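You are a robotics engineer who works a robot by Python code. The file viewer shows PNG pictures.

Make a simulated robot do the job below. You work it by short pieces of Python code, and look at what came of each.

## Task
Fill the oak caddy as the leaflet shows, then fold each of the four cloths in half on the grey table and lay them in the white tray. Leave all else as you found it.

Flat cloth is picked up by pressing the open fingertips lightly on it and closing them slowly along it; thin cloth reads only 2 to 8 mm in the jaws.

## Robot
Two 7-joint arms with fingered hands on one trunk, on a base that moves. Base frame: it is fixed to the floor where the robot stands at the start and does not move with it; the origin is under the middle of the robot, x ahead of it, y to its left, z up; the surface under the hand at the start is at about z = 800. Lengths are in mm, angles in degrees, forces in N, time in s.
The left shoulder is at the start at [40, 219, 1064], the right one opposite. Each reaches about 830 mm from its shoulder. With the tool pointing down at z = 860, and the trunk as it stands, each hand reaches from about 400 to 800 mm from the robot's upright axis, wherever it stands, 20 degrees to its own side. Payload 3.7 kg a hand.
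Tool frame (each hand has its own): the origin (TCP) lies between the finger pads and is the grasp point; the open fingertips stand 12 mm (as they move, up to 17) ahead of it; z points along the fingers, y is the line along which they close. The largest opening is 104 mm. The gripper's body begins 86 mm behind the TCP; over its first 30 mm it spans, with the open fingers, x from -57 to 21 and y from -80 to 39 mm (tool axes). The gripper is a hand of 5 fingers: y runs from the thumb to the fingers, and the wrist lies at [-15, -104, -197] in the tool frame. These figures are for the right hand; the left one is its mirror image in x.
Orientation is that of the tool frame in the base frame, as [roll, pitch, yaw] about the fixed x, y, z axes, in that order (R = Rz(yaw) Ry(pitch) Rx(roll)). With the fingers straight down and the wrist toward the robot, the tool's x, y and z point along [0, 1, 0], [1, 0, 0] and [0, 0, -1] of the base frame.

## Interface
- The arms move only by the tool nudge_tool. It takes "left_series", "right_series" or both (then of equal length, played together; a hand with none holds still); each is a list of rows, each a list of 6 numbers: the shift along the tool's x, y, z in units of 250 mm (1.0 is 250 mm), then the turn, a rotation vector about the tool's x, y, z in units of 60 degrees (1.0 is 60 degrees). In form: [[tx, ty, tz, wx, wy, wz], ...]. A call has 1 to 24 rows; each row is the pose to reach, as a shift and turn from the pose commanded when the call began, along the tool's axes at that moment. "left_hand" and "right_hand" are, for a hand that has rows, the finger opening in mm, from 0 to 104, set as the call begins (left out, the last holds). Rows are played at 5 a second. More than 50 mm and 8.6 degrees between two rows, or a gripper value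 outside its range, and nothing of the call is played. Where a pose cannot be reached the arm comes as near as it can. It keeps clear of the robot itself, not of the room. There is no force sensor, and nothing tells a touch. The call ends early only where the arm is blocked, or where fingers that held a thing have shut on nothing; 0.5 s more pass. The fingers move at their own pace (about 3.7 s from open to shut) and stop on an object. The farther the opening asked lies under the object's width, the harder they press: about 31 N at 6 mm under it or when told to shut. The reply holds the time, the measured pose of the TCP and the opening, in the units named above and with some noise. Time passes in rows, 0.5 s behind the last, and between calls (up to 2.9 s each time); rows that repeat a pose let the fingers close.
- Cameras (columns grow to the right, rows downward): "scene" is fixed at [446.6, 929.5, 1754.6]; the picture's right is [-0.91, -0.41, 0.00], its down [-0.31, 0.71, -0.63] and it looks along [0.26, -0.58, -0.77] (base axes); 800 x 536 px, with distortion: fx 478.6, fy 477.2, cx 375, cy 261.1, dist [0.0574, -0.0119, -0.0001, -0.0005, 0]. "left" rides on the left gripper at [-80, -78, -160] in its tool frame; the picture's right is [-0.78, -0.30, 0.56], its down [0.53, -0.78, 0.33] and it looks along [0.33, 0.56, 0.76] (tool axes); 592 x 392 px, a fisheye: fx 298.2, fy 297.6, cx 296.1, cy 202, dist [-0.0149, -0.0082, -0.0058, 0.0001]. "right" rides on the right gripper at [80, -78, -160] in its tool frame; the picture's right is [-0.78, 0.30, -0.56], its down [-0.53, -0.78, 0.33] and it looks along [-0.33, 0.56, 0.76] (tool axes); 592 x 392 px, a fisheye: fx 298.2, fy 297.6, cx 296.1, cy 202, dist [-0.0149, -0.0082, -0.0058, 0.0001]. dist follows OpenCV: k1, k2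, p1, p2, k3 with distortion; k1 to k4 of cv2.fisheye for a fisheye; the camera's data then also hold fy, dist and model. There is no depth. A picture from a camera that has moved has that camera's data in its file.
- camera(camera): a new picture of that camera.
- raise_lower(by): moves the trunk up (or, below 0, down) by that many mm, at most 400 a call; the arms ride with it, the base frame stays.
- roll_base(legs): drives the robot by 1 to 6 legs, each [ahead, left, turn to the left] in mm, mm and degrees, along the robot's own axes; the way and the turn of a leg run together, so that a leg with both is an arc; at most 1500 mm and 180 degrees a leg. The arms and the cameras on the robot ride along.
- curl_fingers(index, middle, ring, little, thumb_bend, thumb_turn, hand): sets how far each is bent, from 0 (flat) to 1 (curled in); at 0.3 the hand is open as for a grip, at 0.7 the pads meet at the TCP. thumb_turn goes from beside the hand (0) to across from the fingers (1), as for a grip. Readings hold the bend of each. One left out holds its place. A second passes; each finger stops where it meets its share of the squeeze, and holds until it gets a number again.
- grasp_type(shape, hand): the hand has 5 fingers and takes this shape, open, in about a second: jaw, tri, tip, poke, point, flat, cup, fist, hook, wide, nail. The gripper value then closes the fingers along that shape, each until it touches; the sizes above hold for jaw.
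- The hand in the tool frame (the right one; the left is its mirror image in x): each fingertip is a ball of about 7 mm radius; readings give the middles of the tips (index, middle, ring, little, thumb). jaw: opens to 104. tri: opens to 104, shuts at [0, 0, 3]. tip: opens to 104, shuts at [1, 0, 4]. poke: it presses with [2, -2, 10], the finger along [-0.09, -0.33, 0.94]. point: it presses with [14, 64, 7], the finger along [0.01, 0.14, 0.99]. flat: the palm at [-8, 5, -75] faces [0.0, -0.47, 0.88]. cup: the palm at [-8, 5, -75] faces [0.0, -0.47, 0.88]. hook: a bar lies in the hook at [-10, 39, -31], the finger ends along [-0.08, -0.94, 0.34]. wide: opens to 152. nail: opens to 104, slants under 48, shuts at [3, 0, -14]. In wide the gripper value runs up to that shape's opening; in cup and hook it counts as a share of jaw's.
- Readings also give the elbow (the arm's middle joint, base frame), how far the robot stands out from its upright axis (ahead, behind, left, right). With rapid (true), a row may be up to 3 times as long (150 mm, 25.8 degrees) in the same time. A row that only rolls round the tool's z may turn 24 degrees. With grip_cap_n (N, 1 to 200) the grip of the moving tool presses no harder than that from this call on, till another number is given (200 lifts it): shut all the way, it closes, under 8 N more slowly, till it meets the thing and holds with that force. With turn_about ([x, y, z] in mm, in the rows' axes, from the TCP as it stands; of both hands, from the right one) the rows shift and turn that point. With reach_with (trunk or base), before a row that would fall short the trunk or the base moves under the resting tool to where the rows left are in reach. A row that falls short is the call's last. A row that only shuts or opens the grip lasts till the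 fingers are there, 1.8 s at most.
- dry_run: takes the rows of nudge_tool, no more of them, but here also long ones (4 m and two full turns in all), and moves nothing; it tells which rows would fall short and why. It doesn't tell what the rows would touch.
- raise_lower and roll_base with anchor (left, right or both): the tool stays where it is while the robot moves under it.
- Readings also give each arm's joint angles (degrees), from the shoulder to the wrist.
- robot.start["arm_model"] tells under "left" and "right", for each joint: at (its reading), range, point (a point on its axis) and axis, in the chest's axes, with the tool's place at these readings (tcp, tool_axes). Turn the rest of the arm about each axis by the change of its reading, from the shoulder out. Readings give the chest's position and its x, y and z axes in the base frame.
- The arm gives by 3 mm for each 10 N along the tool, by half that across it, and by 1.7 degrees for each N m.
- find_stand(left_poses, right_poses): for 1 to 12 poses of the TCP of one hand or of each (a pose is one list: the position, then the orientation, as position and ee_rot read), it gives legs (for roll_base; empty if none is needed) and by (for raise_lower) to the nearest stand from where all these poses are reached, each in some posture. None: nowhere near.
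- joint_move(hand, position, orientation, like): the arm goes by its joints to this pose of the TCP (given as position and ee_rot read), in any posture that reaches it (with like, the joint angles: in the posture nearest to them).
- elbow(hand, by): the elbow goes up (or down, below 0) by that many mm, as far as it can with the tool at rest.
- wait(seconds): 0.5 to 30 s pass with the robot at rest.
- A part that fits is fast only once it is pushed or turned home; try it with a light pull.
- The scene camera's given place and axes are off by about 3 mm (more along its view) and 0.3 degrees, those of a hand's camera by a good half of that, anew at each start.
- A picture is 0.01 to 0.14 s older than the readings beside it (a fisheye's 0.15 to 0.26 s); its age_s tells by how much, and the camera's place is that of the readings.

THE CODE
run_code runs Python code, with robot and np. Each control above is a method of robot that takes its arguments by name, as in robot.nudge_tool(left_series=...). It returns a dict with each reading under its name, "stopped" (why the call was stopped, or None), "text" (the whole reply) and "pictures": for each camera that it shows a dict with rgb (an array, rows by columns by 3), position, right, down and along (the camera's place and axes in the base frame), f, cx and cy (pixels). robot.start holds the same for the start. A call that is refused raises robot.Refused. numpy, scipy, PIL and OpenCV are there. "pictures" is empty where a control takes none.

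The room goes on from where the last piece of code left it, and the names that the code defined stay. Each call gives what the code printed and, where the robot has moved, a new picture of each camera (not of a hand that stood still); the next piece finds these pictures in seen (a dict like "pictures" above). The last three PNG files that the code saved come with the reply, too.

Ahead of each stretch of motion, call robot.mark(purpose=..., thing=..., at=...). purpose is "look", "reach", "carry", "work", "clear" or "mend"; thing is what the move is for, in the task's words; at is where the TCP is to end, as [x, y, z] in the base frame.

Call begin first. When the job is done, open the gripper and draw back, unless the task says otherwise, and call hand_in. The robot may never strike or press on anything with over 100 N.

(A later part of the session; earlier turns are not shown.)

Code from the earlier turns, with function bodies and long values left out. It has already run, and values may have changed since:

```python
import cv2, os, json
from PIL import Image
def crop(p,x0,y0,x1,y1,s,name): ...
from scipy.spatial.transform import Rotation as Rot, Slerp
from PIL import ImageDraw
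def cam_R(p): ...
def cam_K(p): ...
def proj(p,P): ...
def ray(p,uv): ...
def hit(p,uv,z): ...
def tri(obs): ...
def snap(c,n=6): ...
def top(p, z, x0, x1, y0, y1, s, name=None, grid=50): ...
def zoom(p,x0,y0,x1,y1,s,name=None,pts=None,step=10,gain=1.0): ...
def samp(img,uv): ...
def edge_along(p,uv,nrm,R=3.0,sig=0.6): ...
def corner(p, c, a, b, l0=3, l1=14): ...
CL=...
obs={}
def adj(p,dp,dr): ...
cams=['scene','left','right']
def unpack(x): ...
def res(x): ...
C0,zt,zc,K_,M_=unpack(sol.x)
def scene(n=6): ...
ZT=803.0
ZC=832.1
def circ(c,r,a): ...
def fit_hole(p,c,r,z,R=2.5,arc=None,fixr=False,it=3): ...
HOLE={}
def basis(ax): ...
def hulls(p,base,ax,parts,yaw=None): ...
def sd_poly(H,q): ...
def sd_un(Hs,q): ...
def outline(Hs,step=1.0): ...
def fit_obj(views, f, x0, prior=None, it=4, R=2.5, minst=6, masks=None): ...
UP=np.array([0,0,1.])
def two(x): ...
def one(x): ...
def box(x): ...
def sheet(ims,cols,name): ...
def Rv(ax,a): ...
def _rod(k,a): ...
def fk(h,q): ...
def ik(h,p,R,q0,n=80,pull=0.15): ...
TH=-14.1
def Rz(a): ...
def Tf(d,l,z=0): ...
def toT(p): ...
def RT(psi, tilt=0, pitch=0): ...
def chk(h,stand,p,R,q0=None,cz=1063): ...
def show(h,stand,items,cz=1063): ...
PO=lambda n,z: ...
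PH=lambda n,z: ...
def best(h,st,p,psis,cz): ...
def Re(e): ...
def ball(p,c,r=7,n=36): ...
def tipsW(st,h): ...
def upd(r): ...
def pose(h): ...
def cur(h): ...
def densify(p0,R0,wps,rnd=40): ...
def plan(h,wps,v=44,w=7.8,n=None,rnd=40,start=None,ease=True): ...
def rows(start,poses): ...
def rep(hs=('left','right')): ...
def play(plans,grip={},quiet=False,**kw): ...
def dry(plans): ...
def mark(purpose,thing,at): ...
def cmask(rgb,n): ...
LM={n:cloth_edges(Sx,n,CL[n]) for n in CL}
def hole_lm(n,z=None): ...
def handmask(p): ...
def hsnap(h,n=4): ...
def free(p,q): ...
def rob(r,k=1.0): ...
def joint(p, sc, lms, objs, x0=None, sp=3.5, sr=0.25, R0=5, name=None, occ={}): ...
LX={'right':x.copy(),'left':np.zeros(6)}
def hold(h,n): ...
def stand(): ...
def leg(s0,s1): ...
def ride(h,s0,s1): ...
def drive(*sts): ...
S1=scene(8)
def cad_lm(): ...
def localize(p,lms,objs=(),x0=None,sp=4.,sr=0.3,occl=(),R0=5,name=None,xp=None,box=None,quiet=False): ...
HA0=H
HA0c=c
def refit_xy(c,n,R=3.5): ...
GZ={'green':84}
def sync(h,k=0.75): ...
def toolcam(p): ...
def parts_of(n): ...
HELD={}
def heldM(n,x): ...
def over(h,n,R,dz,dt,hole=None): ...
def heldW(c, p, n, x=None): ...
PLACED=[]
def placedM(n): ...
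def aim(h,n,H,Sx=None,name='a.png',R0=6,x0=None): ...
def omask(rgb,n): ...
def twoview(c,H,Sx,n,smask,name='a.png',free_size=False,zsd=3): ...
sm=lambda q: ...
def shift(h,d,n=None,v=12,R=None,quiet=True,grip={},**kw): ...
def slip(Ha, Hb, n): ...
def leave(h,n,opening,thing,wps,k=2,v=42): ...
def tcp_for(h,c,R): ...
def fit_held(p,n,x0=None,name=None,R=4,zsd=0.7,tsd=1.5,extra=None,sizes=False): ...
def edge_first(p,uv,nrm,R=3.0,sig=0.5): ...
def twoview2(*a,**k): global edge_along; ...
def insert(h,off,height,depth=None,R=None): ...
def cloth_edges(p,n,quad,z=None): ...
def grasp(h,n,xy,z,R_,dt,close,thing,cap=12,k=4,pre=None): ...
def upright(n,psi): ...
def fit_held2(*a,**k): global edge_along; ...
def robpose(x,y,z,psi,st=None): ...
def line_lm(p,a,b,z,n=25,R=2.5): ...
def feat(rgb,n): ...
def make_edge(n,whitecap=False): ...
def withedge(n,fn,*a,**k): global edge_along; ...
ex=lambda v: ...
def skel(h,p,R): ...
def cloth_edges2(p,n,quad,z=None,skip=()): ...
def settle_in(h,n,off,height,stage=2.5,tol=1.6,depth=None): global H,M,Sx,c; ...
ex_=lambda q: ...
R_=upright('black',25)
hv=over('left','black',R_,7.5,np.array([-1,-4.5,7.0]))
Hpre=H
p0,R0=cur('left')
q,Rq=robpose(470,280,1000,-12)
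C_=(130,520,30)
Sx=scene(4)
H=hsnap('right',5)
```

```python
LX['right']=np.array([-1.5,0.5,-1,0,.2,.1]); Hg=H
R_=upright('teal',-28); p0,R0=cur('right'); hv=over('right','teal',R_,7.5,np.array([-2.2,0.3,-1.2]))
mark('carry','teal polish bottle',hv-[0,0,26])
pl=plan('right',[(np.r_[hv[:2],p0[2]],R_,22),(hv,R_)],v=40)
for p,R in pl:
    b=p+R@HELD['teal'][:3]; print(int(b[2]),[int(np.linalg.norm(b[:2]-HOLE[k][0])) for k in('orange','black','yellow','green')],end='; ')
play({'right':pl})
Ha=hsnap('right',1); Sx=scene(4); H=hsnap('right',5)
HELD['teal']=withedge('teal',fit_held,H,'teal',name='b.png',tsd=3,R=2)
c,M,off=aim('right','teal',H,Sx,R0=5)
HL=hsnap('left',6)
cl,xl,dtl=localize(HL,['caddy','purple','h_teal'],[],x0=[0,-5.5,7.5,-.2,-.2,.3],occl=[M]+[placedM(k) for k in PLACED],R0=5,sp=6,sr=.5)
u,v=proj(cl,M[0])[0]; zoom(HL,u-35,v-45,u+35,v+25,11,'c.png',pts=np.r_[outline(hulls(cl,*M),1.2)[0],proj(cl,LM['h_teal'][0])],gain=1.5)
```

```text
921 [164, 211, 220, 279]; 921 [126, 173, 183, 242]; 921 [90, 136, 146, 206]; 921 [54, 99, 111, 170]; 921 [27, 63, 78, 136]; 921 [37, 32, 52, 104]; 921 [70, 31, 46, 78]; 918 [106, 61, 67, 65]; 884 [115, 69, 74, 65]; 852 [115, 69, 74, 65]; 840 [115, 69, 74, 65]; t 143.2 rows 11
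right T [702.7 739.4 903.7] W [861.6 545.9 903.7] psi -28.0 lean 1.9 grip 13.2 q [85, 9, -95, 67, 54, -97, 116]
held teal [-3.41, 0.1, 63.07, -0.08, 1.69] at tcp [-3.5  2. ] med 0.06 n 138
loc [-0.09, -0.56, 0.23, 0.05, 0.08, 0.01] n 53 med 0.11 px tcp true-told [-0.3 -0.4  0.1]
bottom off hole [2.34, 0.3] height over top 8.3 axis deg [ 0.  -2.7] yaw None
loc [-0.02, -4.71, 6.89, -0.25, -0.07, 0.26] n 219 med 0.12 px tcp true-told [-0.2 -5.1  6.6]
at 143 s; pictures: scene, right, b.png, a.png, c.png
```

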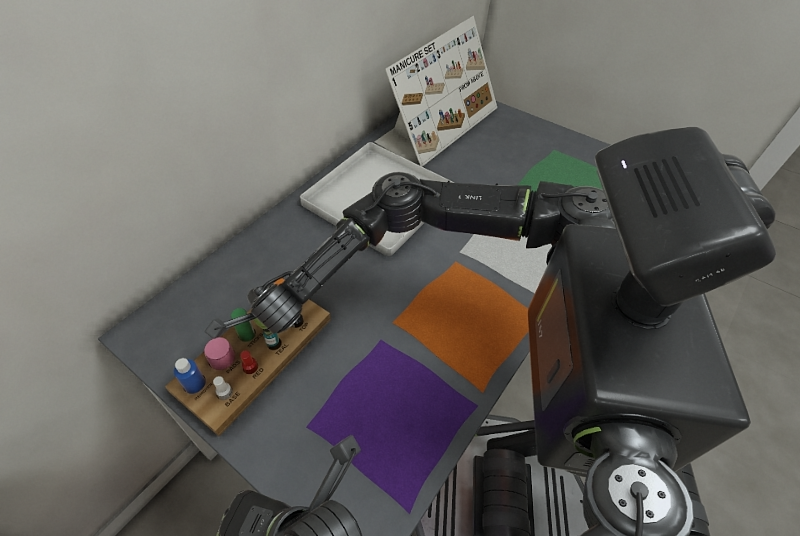

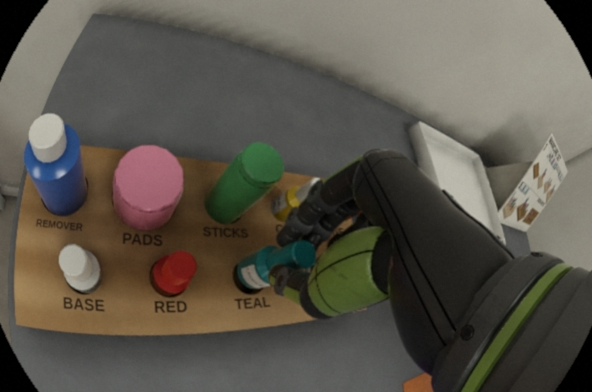

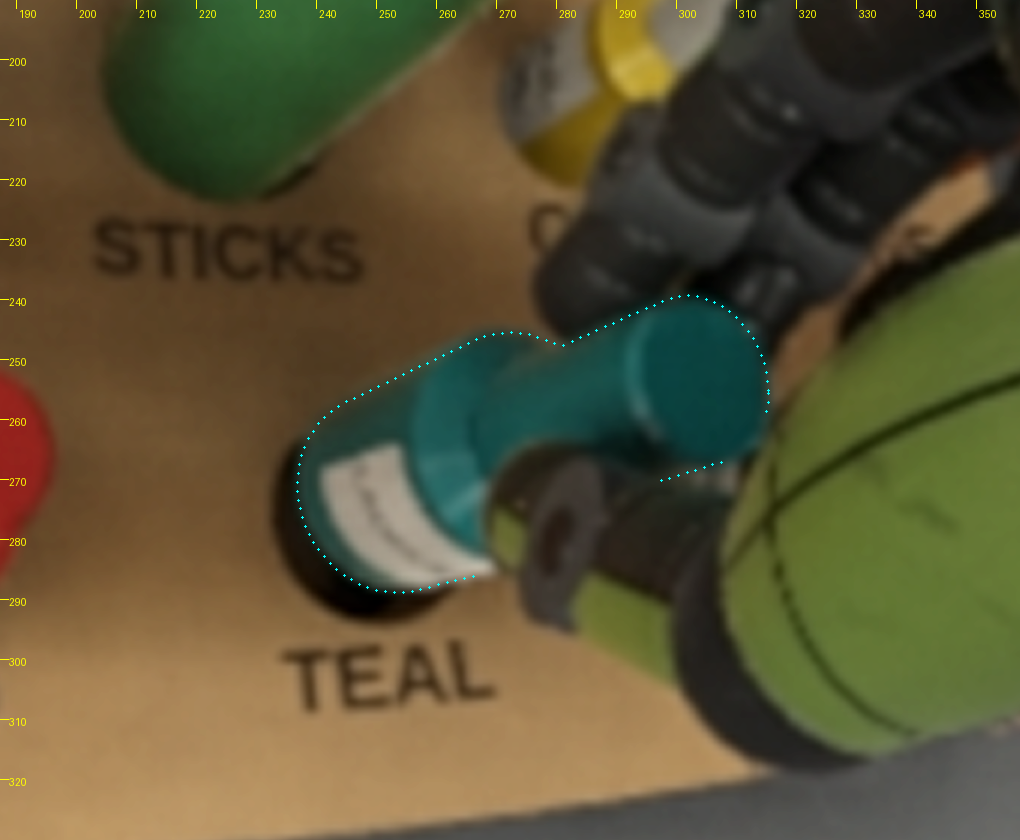

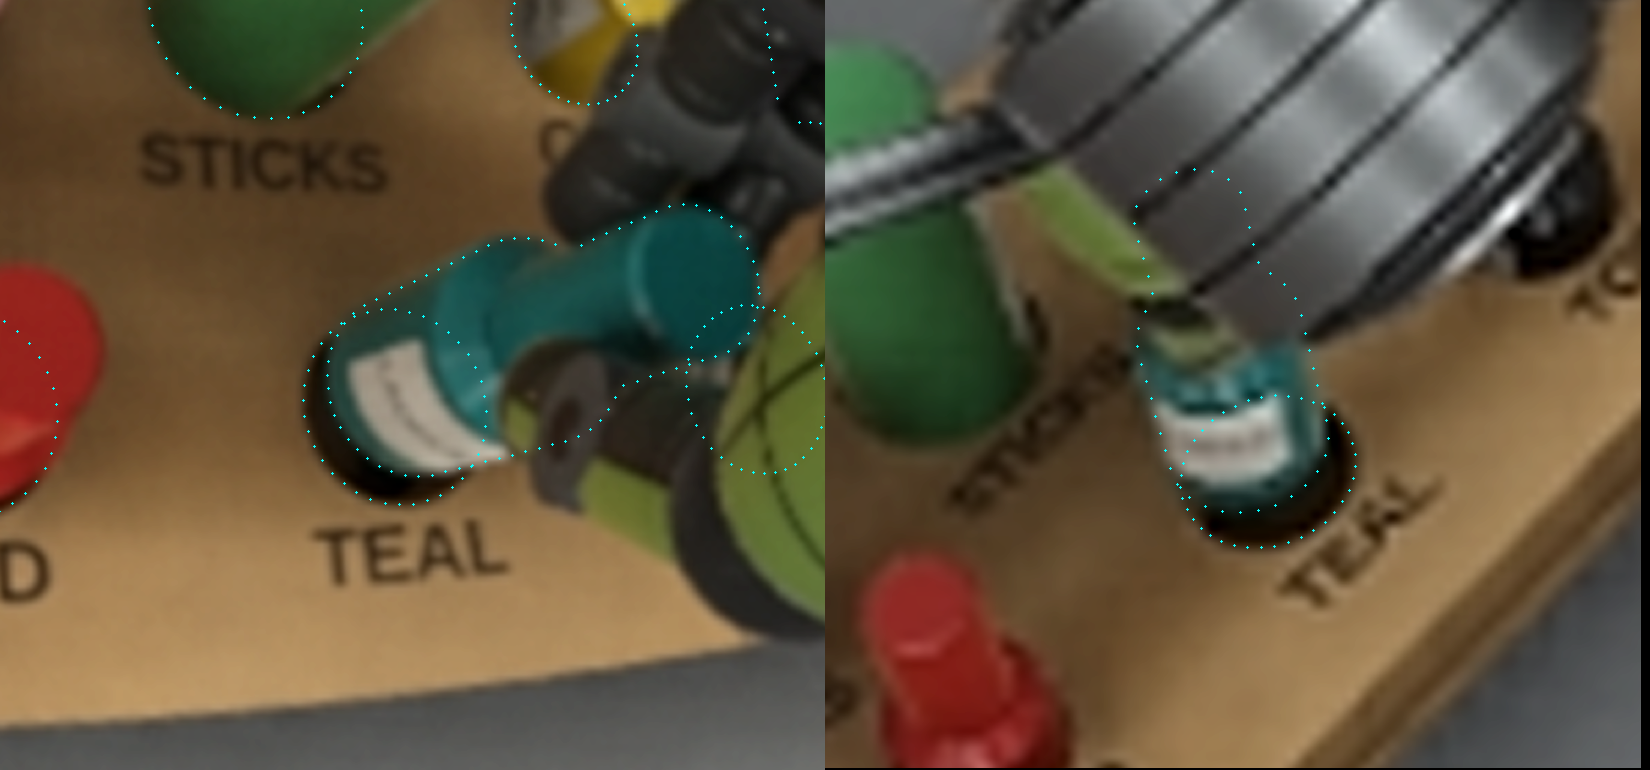

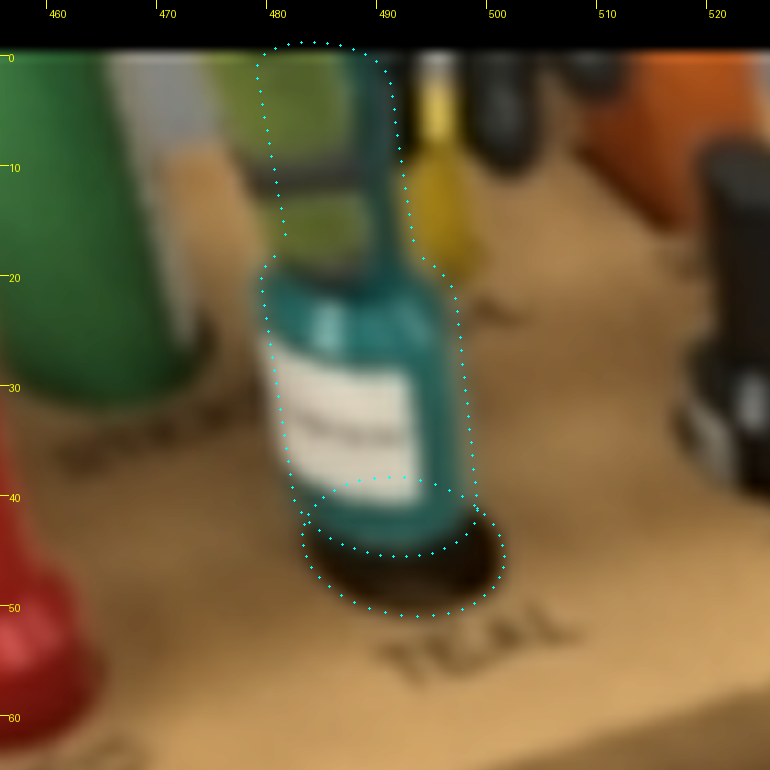

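```python
GZ['teal']=61.8; HELD['teal']=withedge('teal',fit_held,H,'teal',tsd=3,R=1.5,zsd=.3)
c,M,off=aim('right','teal',H,Sx,R0=3)
p,R=cur('right'); b=HELD['teal'][:3]; Rc=Rot.from_rotvec(np.cross(M[1],UP)*.9).as_matrix()
q=p+R@b-Rc@R@b+np.r_[-off,-(M[0][2]-ZC-3.5)]
play({'right':plan('right',[(q,Rc@R)],n=2)})
Ha=hsnap('right',1); Sx=scene(4); H=hsnap('right',5)
HELD['teal']=withedge('teal',fit_held,H,'teal',tsd=3,R=2,zsd=.3)
c,M,off=aim('right','teal',H,Sx,R0=3)
HL=hsnap('left',6); cl,xl,dtl=localize(HL,['caddy','purple','h_teal'],[],x0=xl,occl=[M]+[placedM(k) for k in PLACED],R0=3,sp=6,sr=.5)
u,v=proj(cl,M[0])[0]; zoom(HL,u-35,v-45,u+35,v+25,11,'c.png',pts=np.r_[outline(hulls(cl,*M),1.2)[0],proj(cl,LM['h_teal'][0])],gain=1.5)
```

```text
held teal [-3.1, -0.27, 61.83, 0.27, 1.36] at tcp [-2.8  1.2] med 0.05 n 138
loc [-0.09, -0.55, 0.25, 0.05, 0.08, 0.01] n 52 med 0.09 px tcp true-told [-0.3 -0.4  0.1]
bottom off hole [2.23, 0.75] height over top 9.6 axis deg [ 0.  -2.2] yaw None
t 144.1 rows 2
right T [700.8 740.6 897.7] W [860.1 547.6 897.7] psi -28.0 lean 1.3 grip 13.2 q [85, 8, -96, 65, 53, -98, 115]
held teal [-3.06, -0.46, 61.82, 0.13, 1.3] at tcp [-2.9  0.9] med 0.04 n 135
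loc [-0.51, -1.51, 0.05, -0.04, 0.12, 0.07] n 47 med 0.09 px tcp true-told [-0.7 -1.6  0.1]
bottom off hole [-0.15, -0.87] height over top 3.6 axis deg [-0.  -0.1] yaw None
loc [-0.56, -4.21, 6.82, -0.32, -0.16, 0.26] n 200 med 0.08 px tcp true-told [-0.5 -4.8  6.6]
at 144 s; pictures: scene, right, a.png, c.png
```

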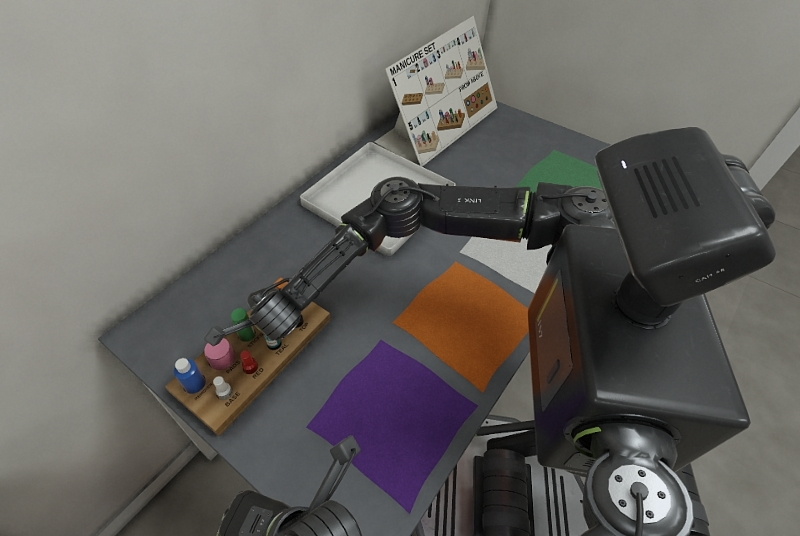

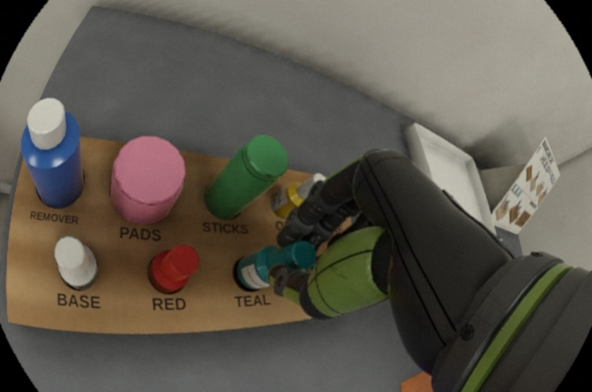

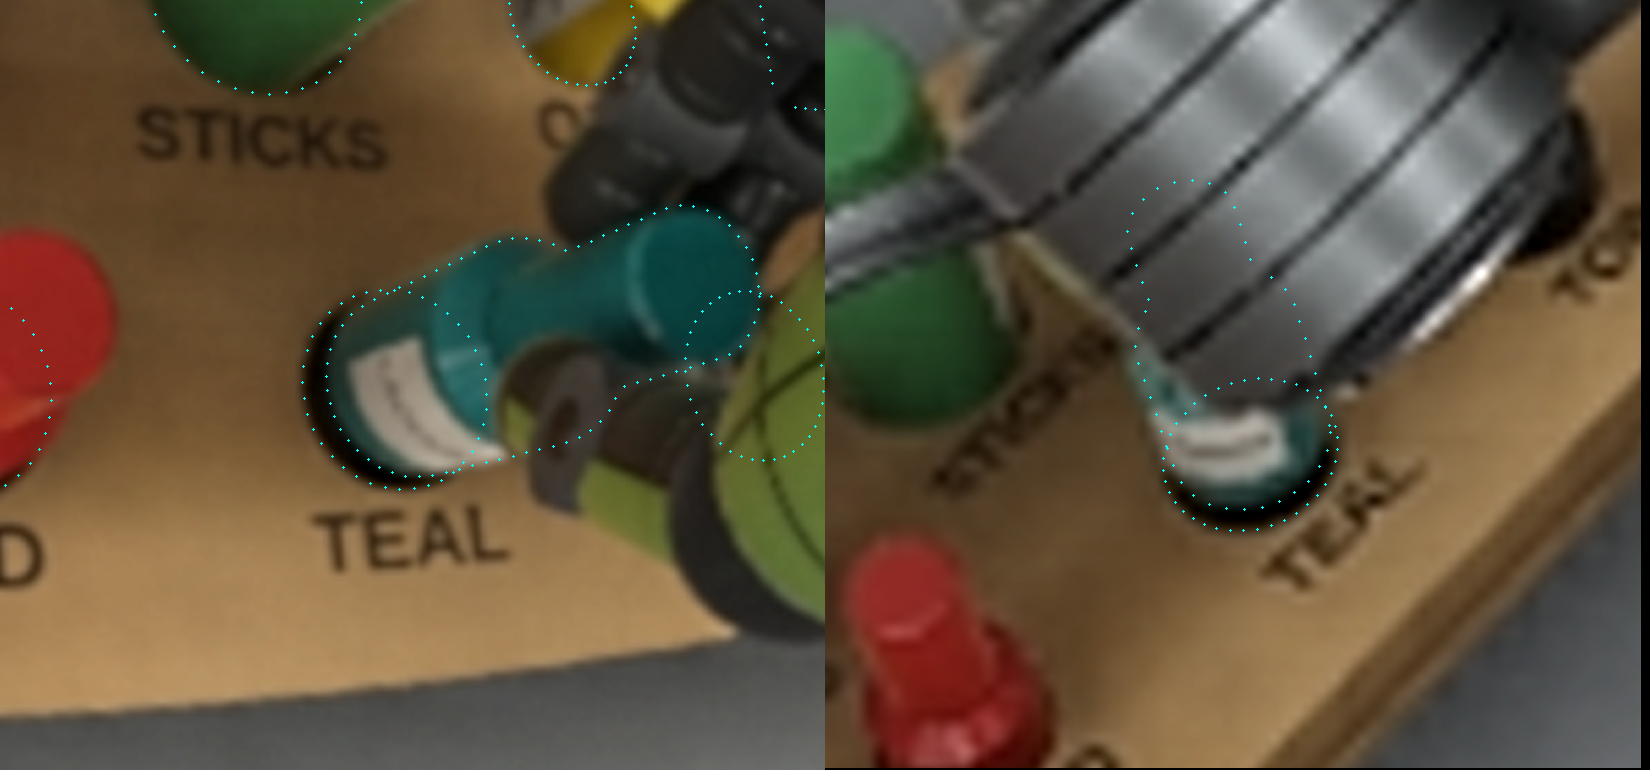

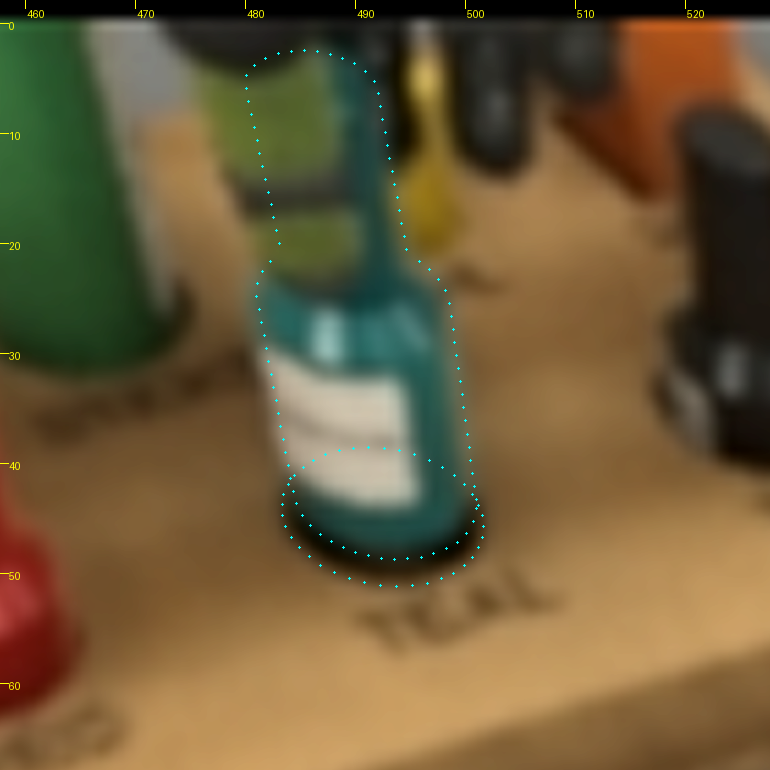

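```python
Hpre=H; p,R=cur('right'); q=p+[0.1,0.5,0]; ht=4.0
play({'right':[(q+[0,0,z],R) for z in(-1.5,-(ht+1.5),-(ht+7),-(ht+14),-(ht+18),-(ht+19))]})
Ha=hsnap('right',1); Sx=scene(3); H=hsnap('right'); LX['right']=np.array([-.5,-1.5,0.5,0,.1,.07]); c,M,off=aim('right','teal',H,Sx,R0=3); slip(Hpre,H,'teal')
HL=hsnap('left',4); zoom(HL,360,0,580,120,6,'c.png',gain=1.3,step=0)
```

```text
t 145.5 rows 6
right T [700.8 741.  874.8] W [860.2 547.9 874.8] psi -28.0 lean 1.3 grip 13.2 q [82, 7, -97, 63, 52, -96, 116]
loc [-0.32, -0.22, 1.06, -0.04, -0.01, 0.04] n 28 med 0.08 px tcp true-told [-0.2 -0.3  1.1]
bottom off hole [0.57, 0.53] height over top -18.1 axis deg [-0.1 -0.1] yaw None
slip px [ 0.4 -0.3] score 0.96
at 145 s; pictures: scene, right, a.png, c.png
```

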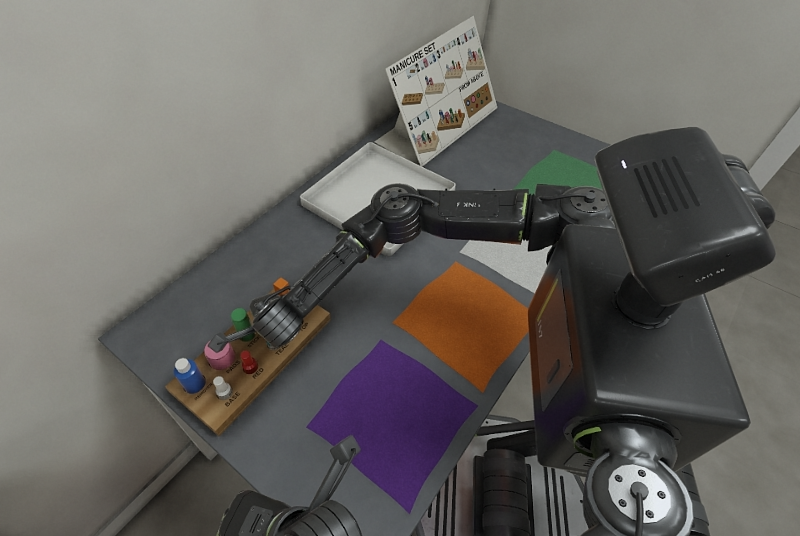

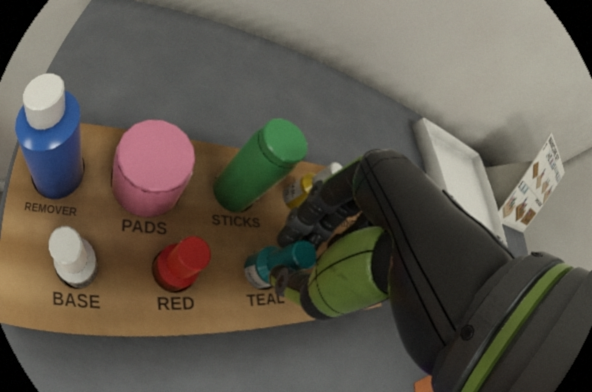

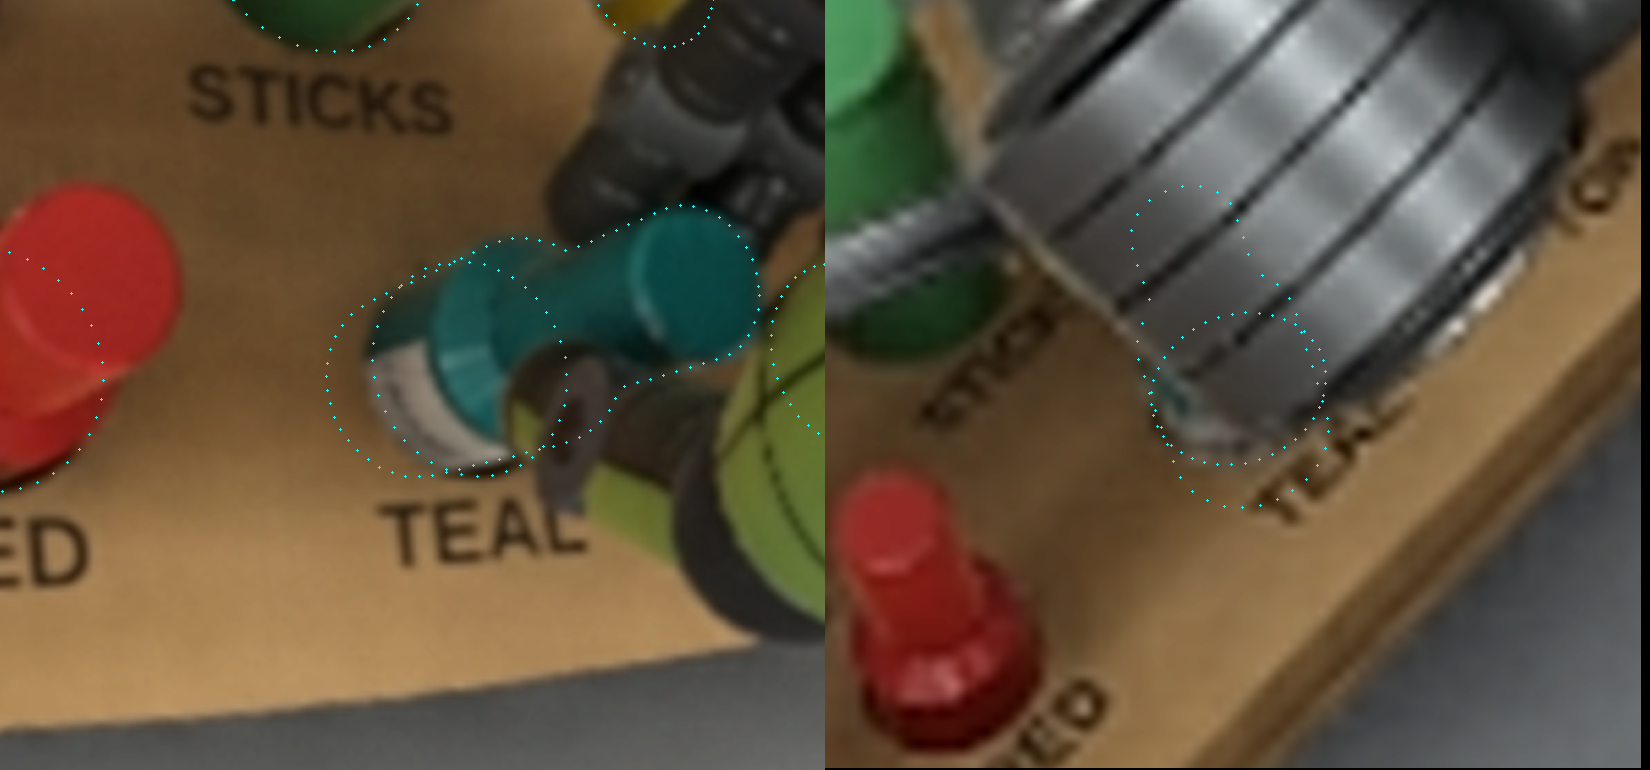

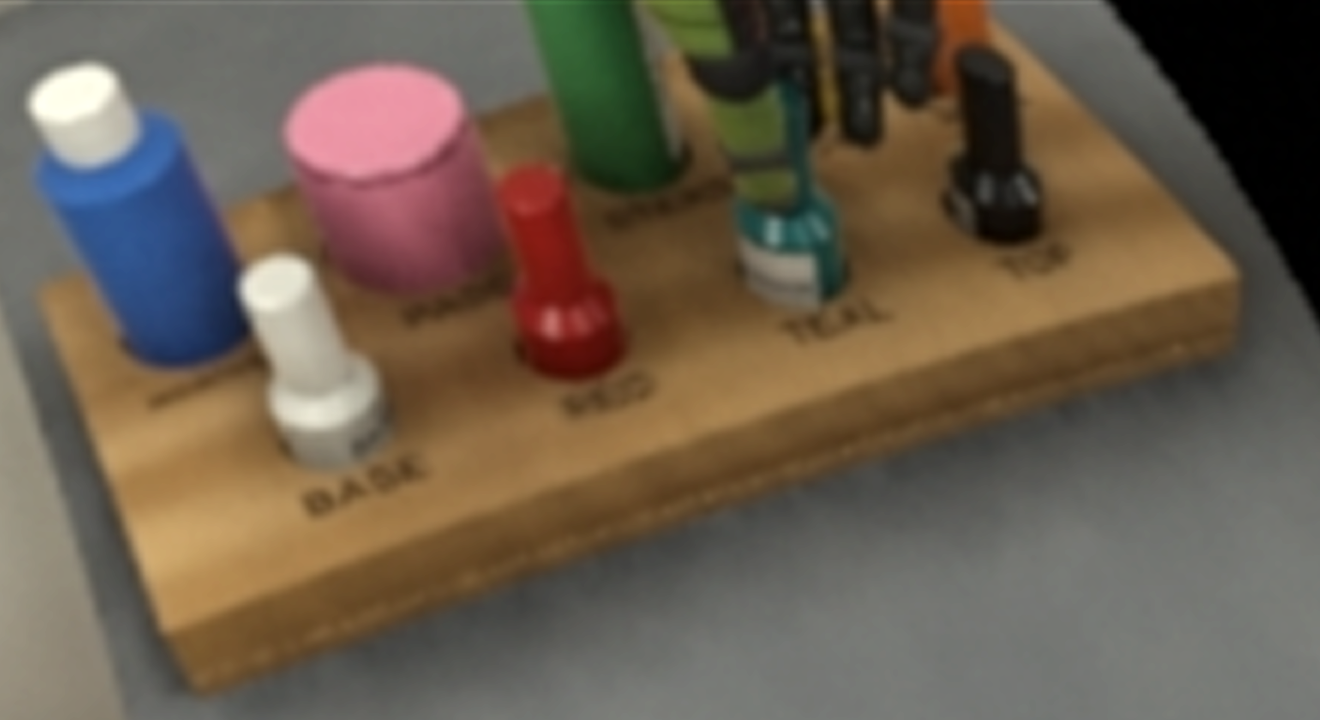

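```python
PLACED.append('teal')
fs=sorted(os.listdir('pics')); print(len(fs),fs[:6],fs[-6:])
CLT={}
for n in CL:
    Q=np.array([[x,y,ZT] for x,y in CL[n]]); uv=proj(S1,Q)
    W=hit(S1,[corner(S1,uv[i],uv[i-1],uv[(i+1)%4]) for i in range(4)],ZT+1); CLT[n]=np.array([toT(w)[:2] for w in W]); print(n,CLT[n].round(0).tolist(),np.linalg.norm(CLT[n]-np.roll(CLT[n],-1,0),axis=1))
def topT(p,z,d0,d1,l0,l1,s,name=None,grid=50,pts=None,gain=1.0):
    ds=d1-(np.arange(int((d1-d0)*s))+.5)/s; ls=l1-(np.arange(int((l1-l0)*s))+.5)/s
    D,L=np.meshgrid(ds,ls,indexing='ij'); W=np.stack([D.ravel(),L.ravel(),np.full(D.size,z)],1)@Rz(TH).T
    uv=proj(p,W).astype(np.float32); im=cv2.remap(p['rgb'],uv[:,0].reshape(D.shape),uv[:,1].reshape(D.shape),cv2.INTER_CUBIC)
    I=Image.fromarray(np.clip(im*float(gain),0,255).astype(np.uint8)); Dr=ImageDraw.Draw(I,'RGBA')
    if grid:
        for x in range(int(np.ceil(d0/grid))*grid,int(d1)+1,grid): Dr.line([(0,(d1-x)*s),(I.width,(d1-x)*s)],fill=(255,255,0,55)); Dr.text((2,(d1-x)*s),str(x),fill=(255,255,0))
        for y in range(int(np.ceil(l0/grid))*grid,int(l1)+1,grid): Dr.line([((l1-y)*s,0),((l1-y)*s,I.height)],fill=(255,255,0,55)); Dr.text(((l1-y)*s+2,2),str(y),fill=(255,255,0))
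    if pts is not None:
        for x,y in pts: a,b=(l1-y)*s,(d1-x)*s; Dr.ellipse([a-2,b-2,a+2,b+2],fill=(0,255,255,255))
    if name: I.save(name)
    return I
topT(S1,ZT+1,230,620,-350,870,1.3,'a.png')
# tray rim corners from two views
for uvs,uvl in[((369,143.5),None)]: pass
sheet([zoom(S1,290,130,465,265,4.5),zoom(HA0,335,35,545,235,3.7)],2,'b.png')
```

```text
1324 ['000_left.json', '000_left.png', '000_right.json', '000_right.png', '000_scene.json', '000_scene.png'] ['639_left.json', '639_left.png', '639_right.json', '639_right.png', '639_scene.json', '639_scene.png']
purple [[530.0, 821.0], [534.0, 573.0], [283.0, 572.0], [279.0, 820.0]] [248.1 250.9 248.2 251. ]
orange [[540.0, 522.0], [522.0, 275.0], [272.0, 294.0], [289.0, 543.0]] [248.  251.  249.2 251.8]
white [[531.0, 242.0], [525.0, -2.0], [279.0, -2.0], [281.0, 245.0]] [244.5 245.4 247.  250.6]
green [[561.0, -74.0], [522.0, -300.0], [267.0, -299.0], [286.0, -33.0]] [230.1 254.4 266.5 277.2]
at 145 s; pictures: a.png, b.png
```

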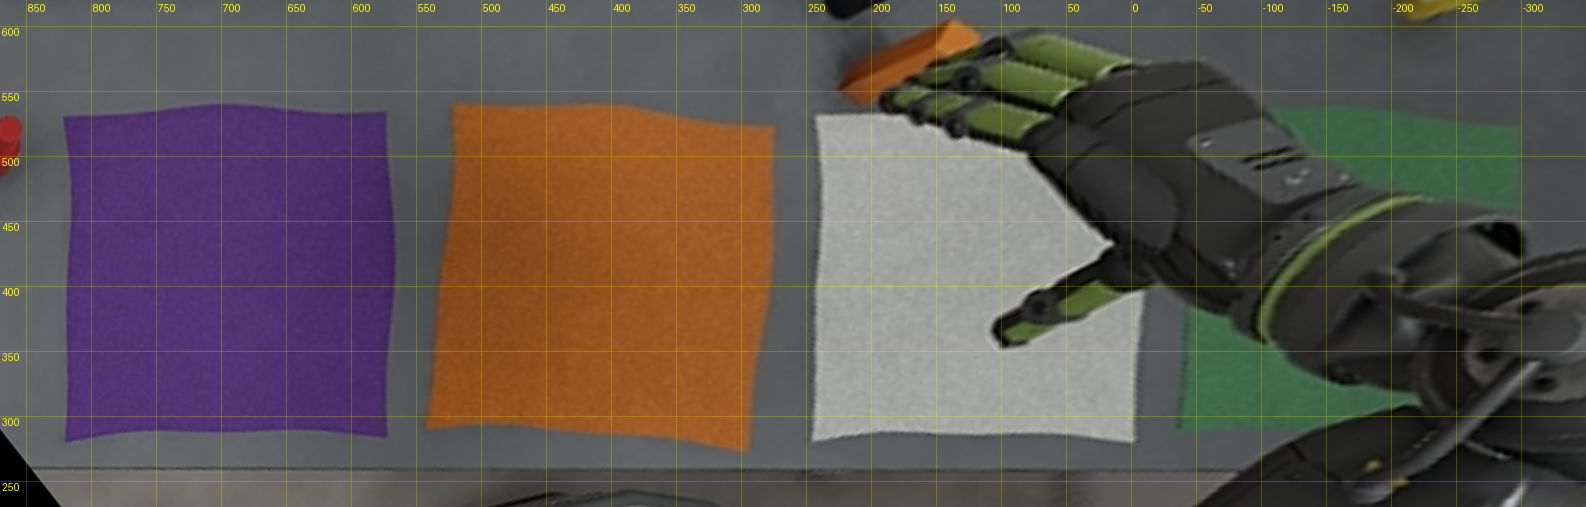

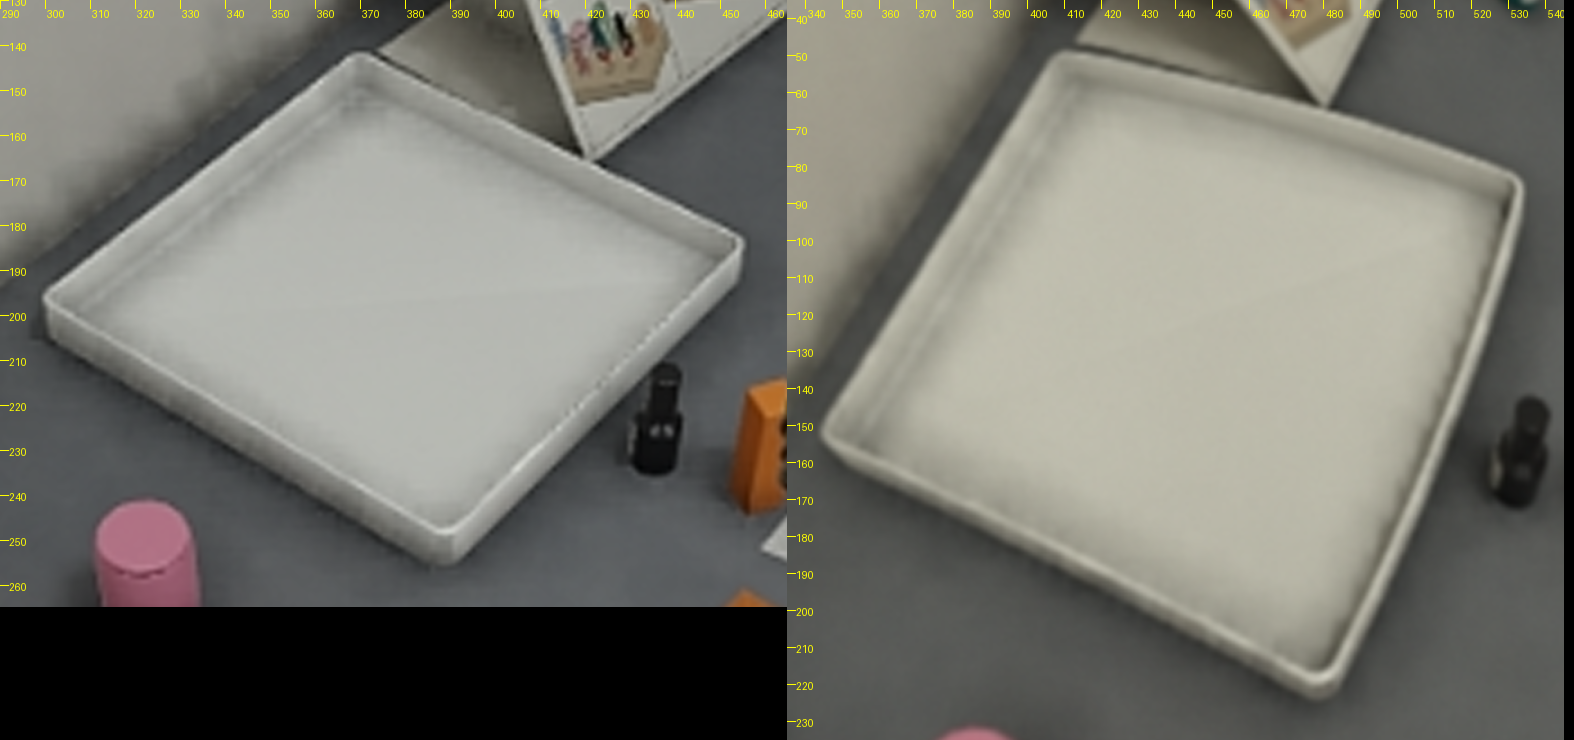

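```python
for a,b in[((369.5,141.5),(409,48.7)),((455,184),(534,84)),((389,248.7),(481,219)),((299.3,196),(344.3,152))]:
    X,e=tri([(S1,a),(HA0c,b)]); print(toT(X),e)
for n,ids in(('white',range(4)),('green',range(4))):
    out=[]
    for i in ids:
        o=[hit(C0[c],obs[(n,i,c)],ZT+1) for c in cams if (n,i,c) in obs]
        out.append(toT(np.mean(o,0))[:2] if o else CLT[n][i])
    CLT[n]=np.array(out); print(n,CLT[n].round(0).tolist())
def showR(h,st,d,l,z,R,cz=1167,q0=None):
    q,ep,er,mg,pts=chk(h,st,Tf(d,l,z),R,cz=cz,q0=q0); el=pts[3]; wr=pts[5]
    s=1 if h=='right' else -1; cam=Rz(-(TH+st[2]))@(Tf(d,l,z)+R@[80*s,-78,-160]-Tf(st[0],st[1],0))
    print(' %s (%d,%d) err %.0f %.0f mg %.0f'%(h[0],d-st[0],l-st[1],ep,er,mg),q.round(0),'elb',el.round(0),'wr',wr.round(0),'cam',cam.round(0))
for al in(30,45,70,90):
    print('toe-in',al)
    for d in(330,400,560,650): showR('left',(0,0,0),d,105,818,RT(-al))
for pit in(0,25):
    for d in(700,740,780,820): showR('left',(0,0,0),d,100,900,RT(-25,0,pit) )
print(RT(0,0,25)[:,2]@Tf(1,0,0))
```

```text
[963.3  70.1 850.4] [array([0.1, 0.1]), array([-0.2, -0. ])]
[661.4  61.7 839.3] [array([ 0.1, -0.1]), array([-0.1,  0.2])]
[664.  368.2 836.4] [array([ 0.2, -0. ]), array([-0.3,  0.1])]
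[975.  368.5 837.5] [array([0.1, 0.1]), array([-0.1, -0.1])]
white [[532.0, 242.0], [530.0, -6.0], [280.0, -4.0], [280.0, 244.0]]
green [[536.0, -51.0], [522.0, -300.0], [273.0, -284.0], [286.0, -33.0]]
toe-in 30
 l (330,105) err 0 0 mg 6 [ 46.  53. -81. 137.  22. -69.  58.] elb [ 190.  458. -142.] wr [ 247.  170. -152.] cam [222.  75. 978.]
 l (400,105) err 0 0 mg 19 [ 51.  49. -78. 124.  32. -63.  50.] elb [ 215.  445. -135.] wr [ 317.  170. -152.] cam [292.  75. 978.]
 l (560,105) err 0 0 mg 55 [ 60.  35. -75.  88.  51. -53.  26.] elb [ 277.  384. -128.] wr [ 477.  170. -152.] cam [452.  75. 978.]
 l (650,105) err 0 0 mg 44 [ 65.  22. -72.  58.  63. -48.   5.] elb [ 316.  318. -119.] wr [ 567.  170. -152.] cam [542.  75. 978.]
toe-in 45
 l (330,105) err 0 0 mg 9 [ 46.  56. -79. 134.  33. -57.  38.] elb [ 181.  470. -131.] wr [ 267.  190. -152.] cam [218. 104. 978.]
 l (400,105) err 0 0 mg 22 [ 51.  51. -76. 121.  44. -54.  28.] elb [ 209.  453. -128.] wr [ 337.  190. -152.] cam [288. 104. 978.]
 l (560,105) err 0 0 mg 57 [ 61.  35. -73.  83.  66. -50.   0.] elb [ 278.  384. -126.] wr [ 497.  189. -152.] cam [448. 104. 978.]
 l (650,105) err 0 0 mg 42 [ 66.  20. -68.  50.  78. -50. -23.] elb [ 320.  307. -118.] wr [ 587.  189. -152.] cam [538. 104. 978.]
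toe-in 70
 l (330,105) err 0 0 mg 16 [ 49.  57. -77. 127.  61. -49.  -2.] elb [ 185.  473. -120.] wr [ 308.  208. -152.] cam [228. 151. 978.]
 l (400,105) err 0 0 mg 30 [ 53.  51. -74. 113.  72. -50. -14.] elb [ 215.  451. -124.] wr [ 378.  208. -152.] cam [298. 151. 978.]
 l (560,105) err 0 0 mg 52 [ 61.  30. -68.  70.  89. -58. -42.] elb [ 290.  363. -129.] wr [ 538.  208. -152.] cam [458. 151. 978.]
 l (650,105) err 0 0 mg 14 [ 71.   6. -60.  17.  93. -65. -72.] elb [342. 235. -91.] wr [ 628.  208. -152.] cam [548. 151. 978.]
toe-in 90
 l (330,105) err 0 0 mg 23 [ 51.  54. -75. 120.  82. -54. -33.] elb [ 200.  463. -122.] wr [ 345.  209. -152.] cam [250. 183. 978.]
 l (400,105) err 0 0 mg 39 [ 54.  47. -72. 104.  89. -58. -43.] elb [ 230.  436. -128.] wr [ 415.  209. -152.] cam [320. 183. 978.]
 l (560,105) err 0 0 mg 43 [ 64.  24. -66.  56.  98. -71. -69.] elb [ 309.  330. -124.] wr [ 575.  209. -152.] cam [480. 183. 978.]
 l (650,105) err 32 1 mg 0 [ 75.   0. -64.   3. 101. -77. -96.] elb [348. 202. -72.] wr [ 631.  207. -148.] cam [570. 183. 978.]
 l (700,100) err 0 0 mg 36 [ 76.  14. -69.  44.  66. -54.   3.] elb [343. 276. -70.] wr [612. 158. -70.] cam [ 595.   60. 1060.]
 l (740,100) err 11 0 mg 0 [ 82.  -4. -69.   3.  82. -49. -24.] elb [352. 175. -33.] wr [642. 157. -74.] cam [ 635.   60. 1060.]
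 l (780,100) err 57 1 mg 0 [ 81.  -5. -71.   3.  83. -48. -24.] elb [351. 174. -42.] wr [640. 155. -89.] cam [ 675.   60. 1060.]
 l (820,100) err 104 1 mg 0 [ 80.  -5. -71.   3.  83. -47. -24.] elb [349. 173. -50.] wr [ 637.  153. -104.] cam [ 715.   60. 1060.]
 l (700,100) err 52 2 mg 0 [ 85.  -7. -73.   3.  74. -73. -15.] elb [350. 158. -22.] wr [640. 124. -50.] cam [ 663.   29. 1078.]
 l (740,100) err 89 3 mg 0 [ 84.  -7. -74.   3.  73. -72. -16.] elb [350. 160. -25.] wr [640. 128. -55.] cam [ 703.   29. 1078.]
 l (780,100) err 110 8 mg 18 [ 82.   2. -76.  21.  73. -69.  -6.] elb [354. 210. -37.] wr [637. 133. -54.] cam [ 743.   29. 1078.]
 l (820,100) err 156 7 mg 17 [ 81.   2. -76.  20.  71. -69.  -7.] elb [354. 207. -41.] wr [637. 135. -62.] cam [ 783.   29. 1078.]
-0.4226182617406995
at 145 s; pictures: none, as the robot has not moved
```

```python
rep()
p,R=cur('right')
print(toT(p))
import inspect
```

```text
left T [404.9 996.1 999.6] W [635.4 867.4 999.6] psi 17.3 lean 0.2 grip 27.9 q [74, 71, -65, 120, 68, -70, 37]
right T [700.8 741.  874.8] W [860.2 547.9 874.8] psi -28.0 lean 1.3 grip 13.2 q [82, 7, -97, 63, 52, -96, 116]
[699.9 741.2 874.8]
at 145 s; pictures: none, as the robot has not moved
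```

```python
p,R=cur('right')
tgt=p+np.array([0,0,105.])
mark('clear','teal bottle',tgt)
play({'right':hold('right',2)},{'right':28})
play({'right':plan('right',[(tgt,R)],v=35)})
rep()
S=scene(4)
topT(S,ZC,600,900,560,1000,2,'top.png')
zoom(S,150,150,450,400,3,'z.png')
```

```text
t 146.6 rows 2
right T [700.6 740.8 874.6] W [860.  547.8 874.6] psi -28.0 lean 1.3 grip 28.5 q [82, 7, -97, 63, 52, -96, 116]
t 148.1 rows 5
right T [700.8 740.6 979.3] W [860.1 547.6 979.3] psi -28.0 lean 1.2 grip 28.8 q [92, 8, -92, 67, 57, -104, 111]
left T [404.8 996.1 999.5] W [635.3 867.5 999.5] psi 17.3 lean 0.1 grip 27.9 q [74, 71, -66, 120, 68, -70, 37]
right T [700.8 740.6 979.3] W [860.1 547.6 979.3] psi -28.0 lean 1.2 grip 28.8 q [92, 8, -92, 67, 57, -104, 111]
at 148 s; pictures: scene, right, top.png, z.png
```

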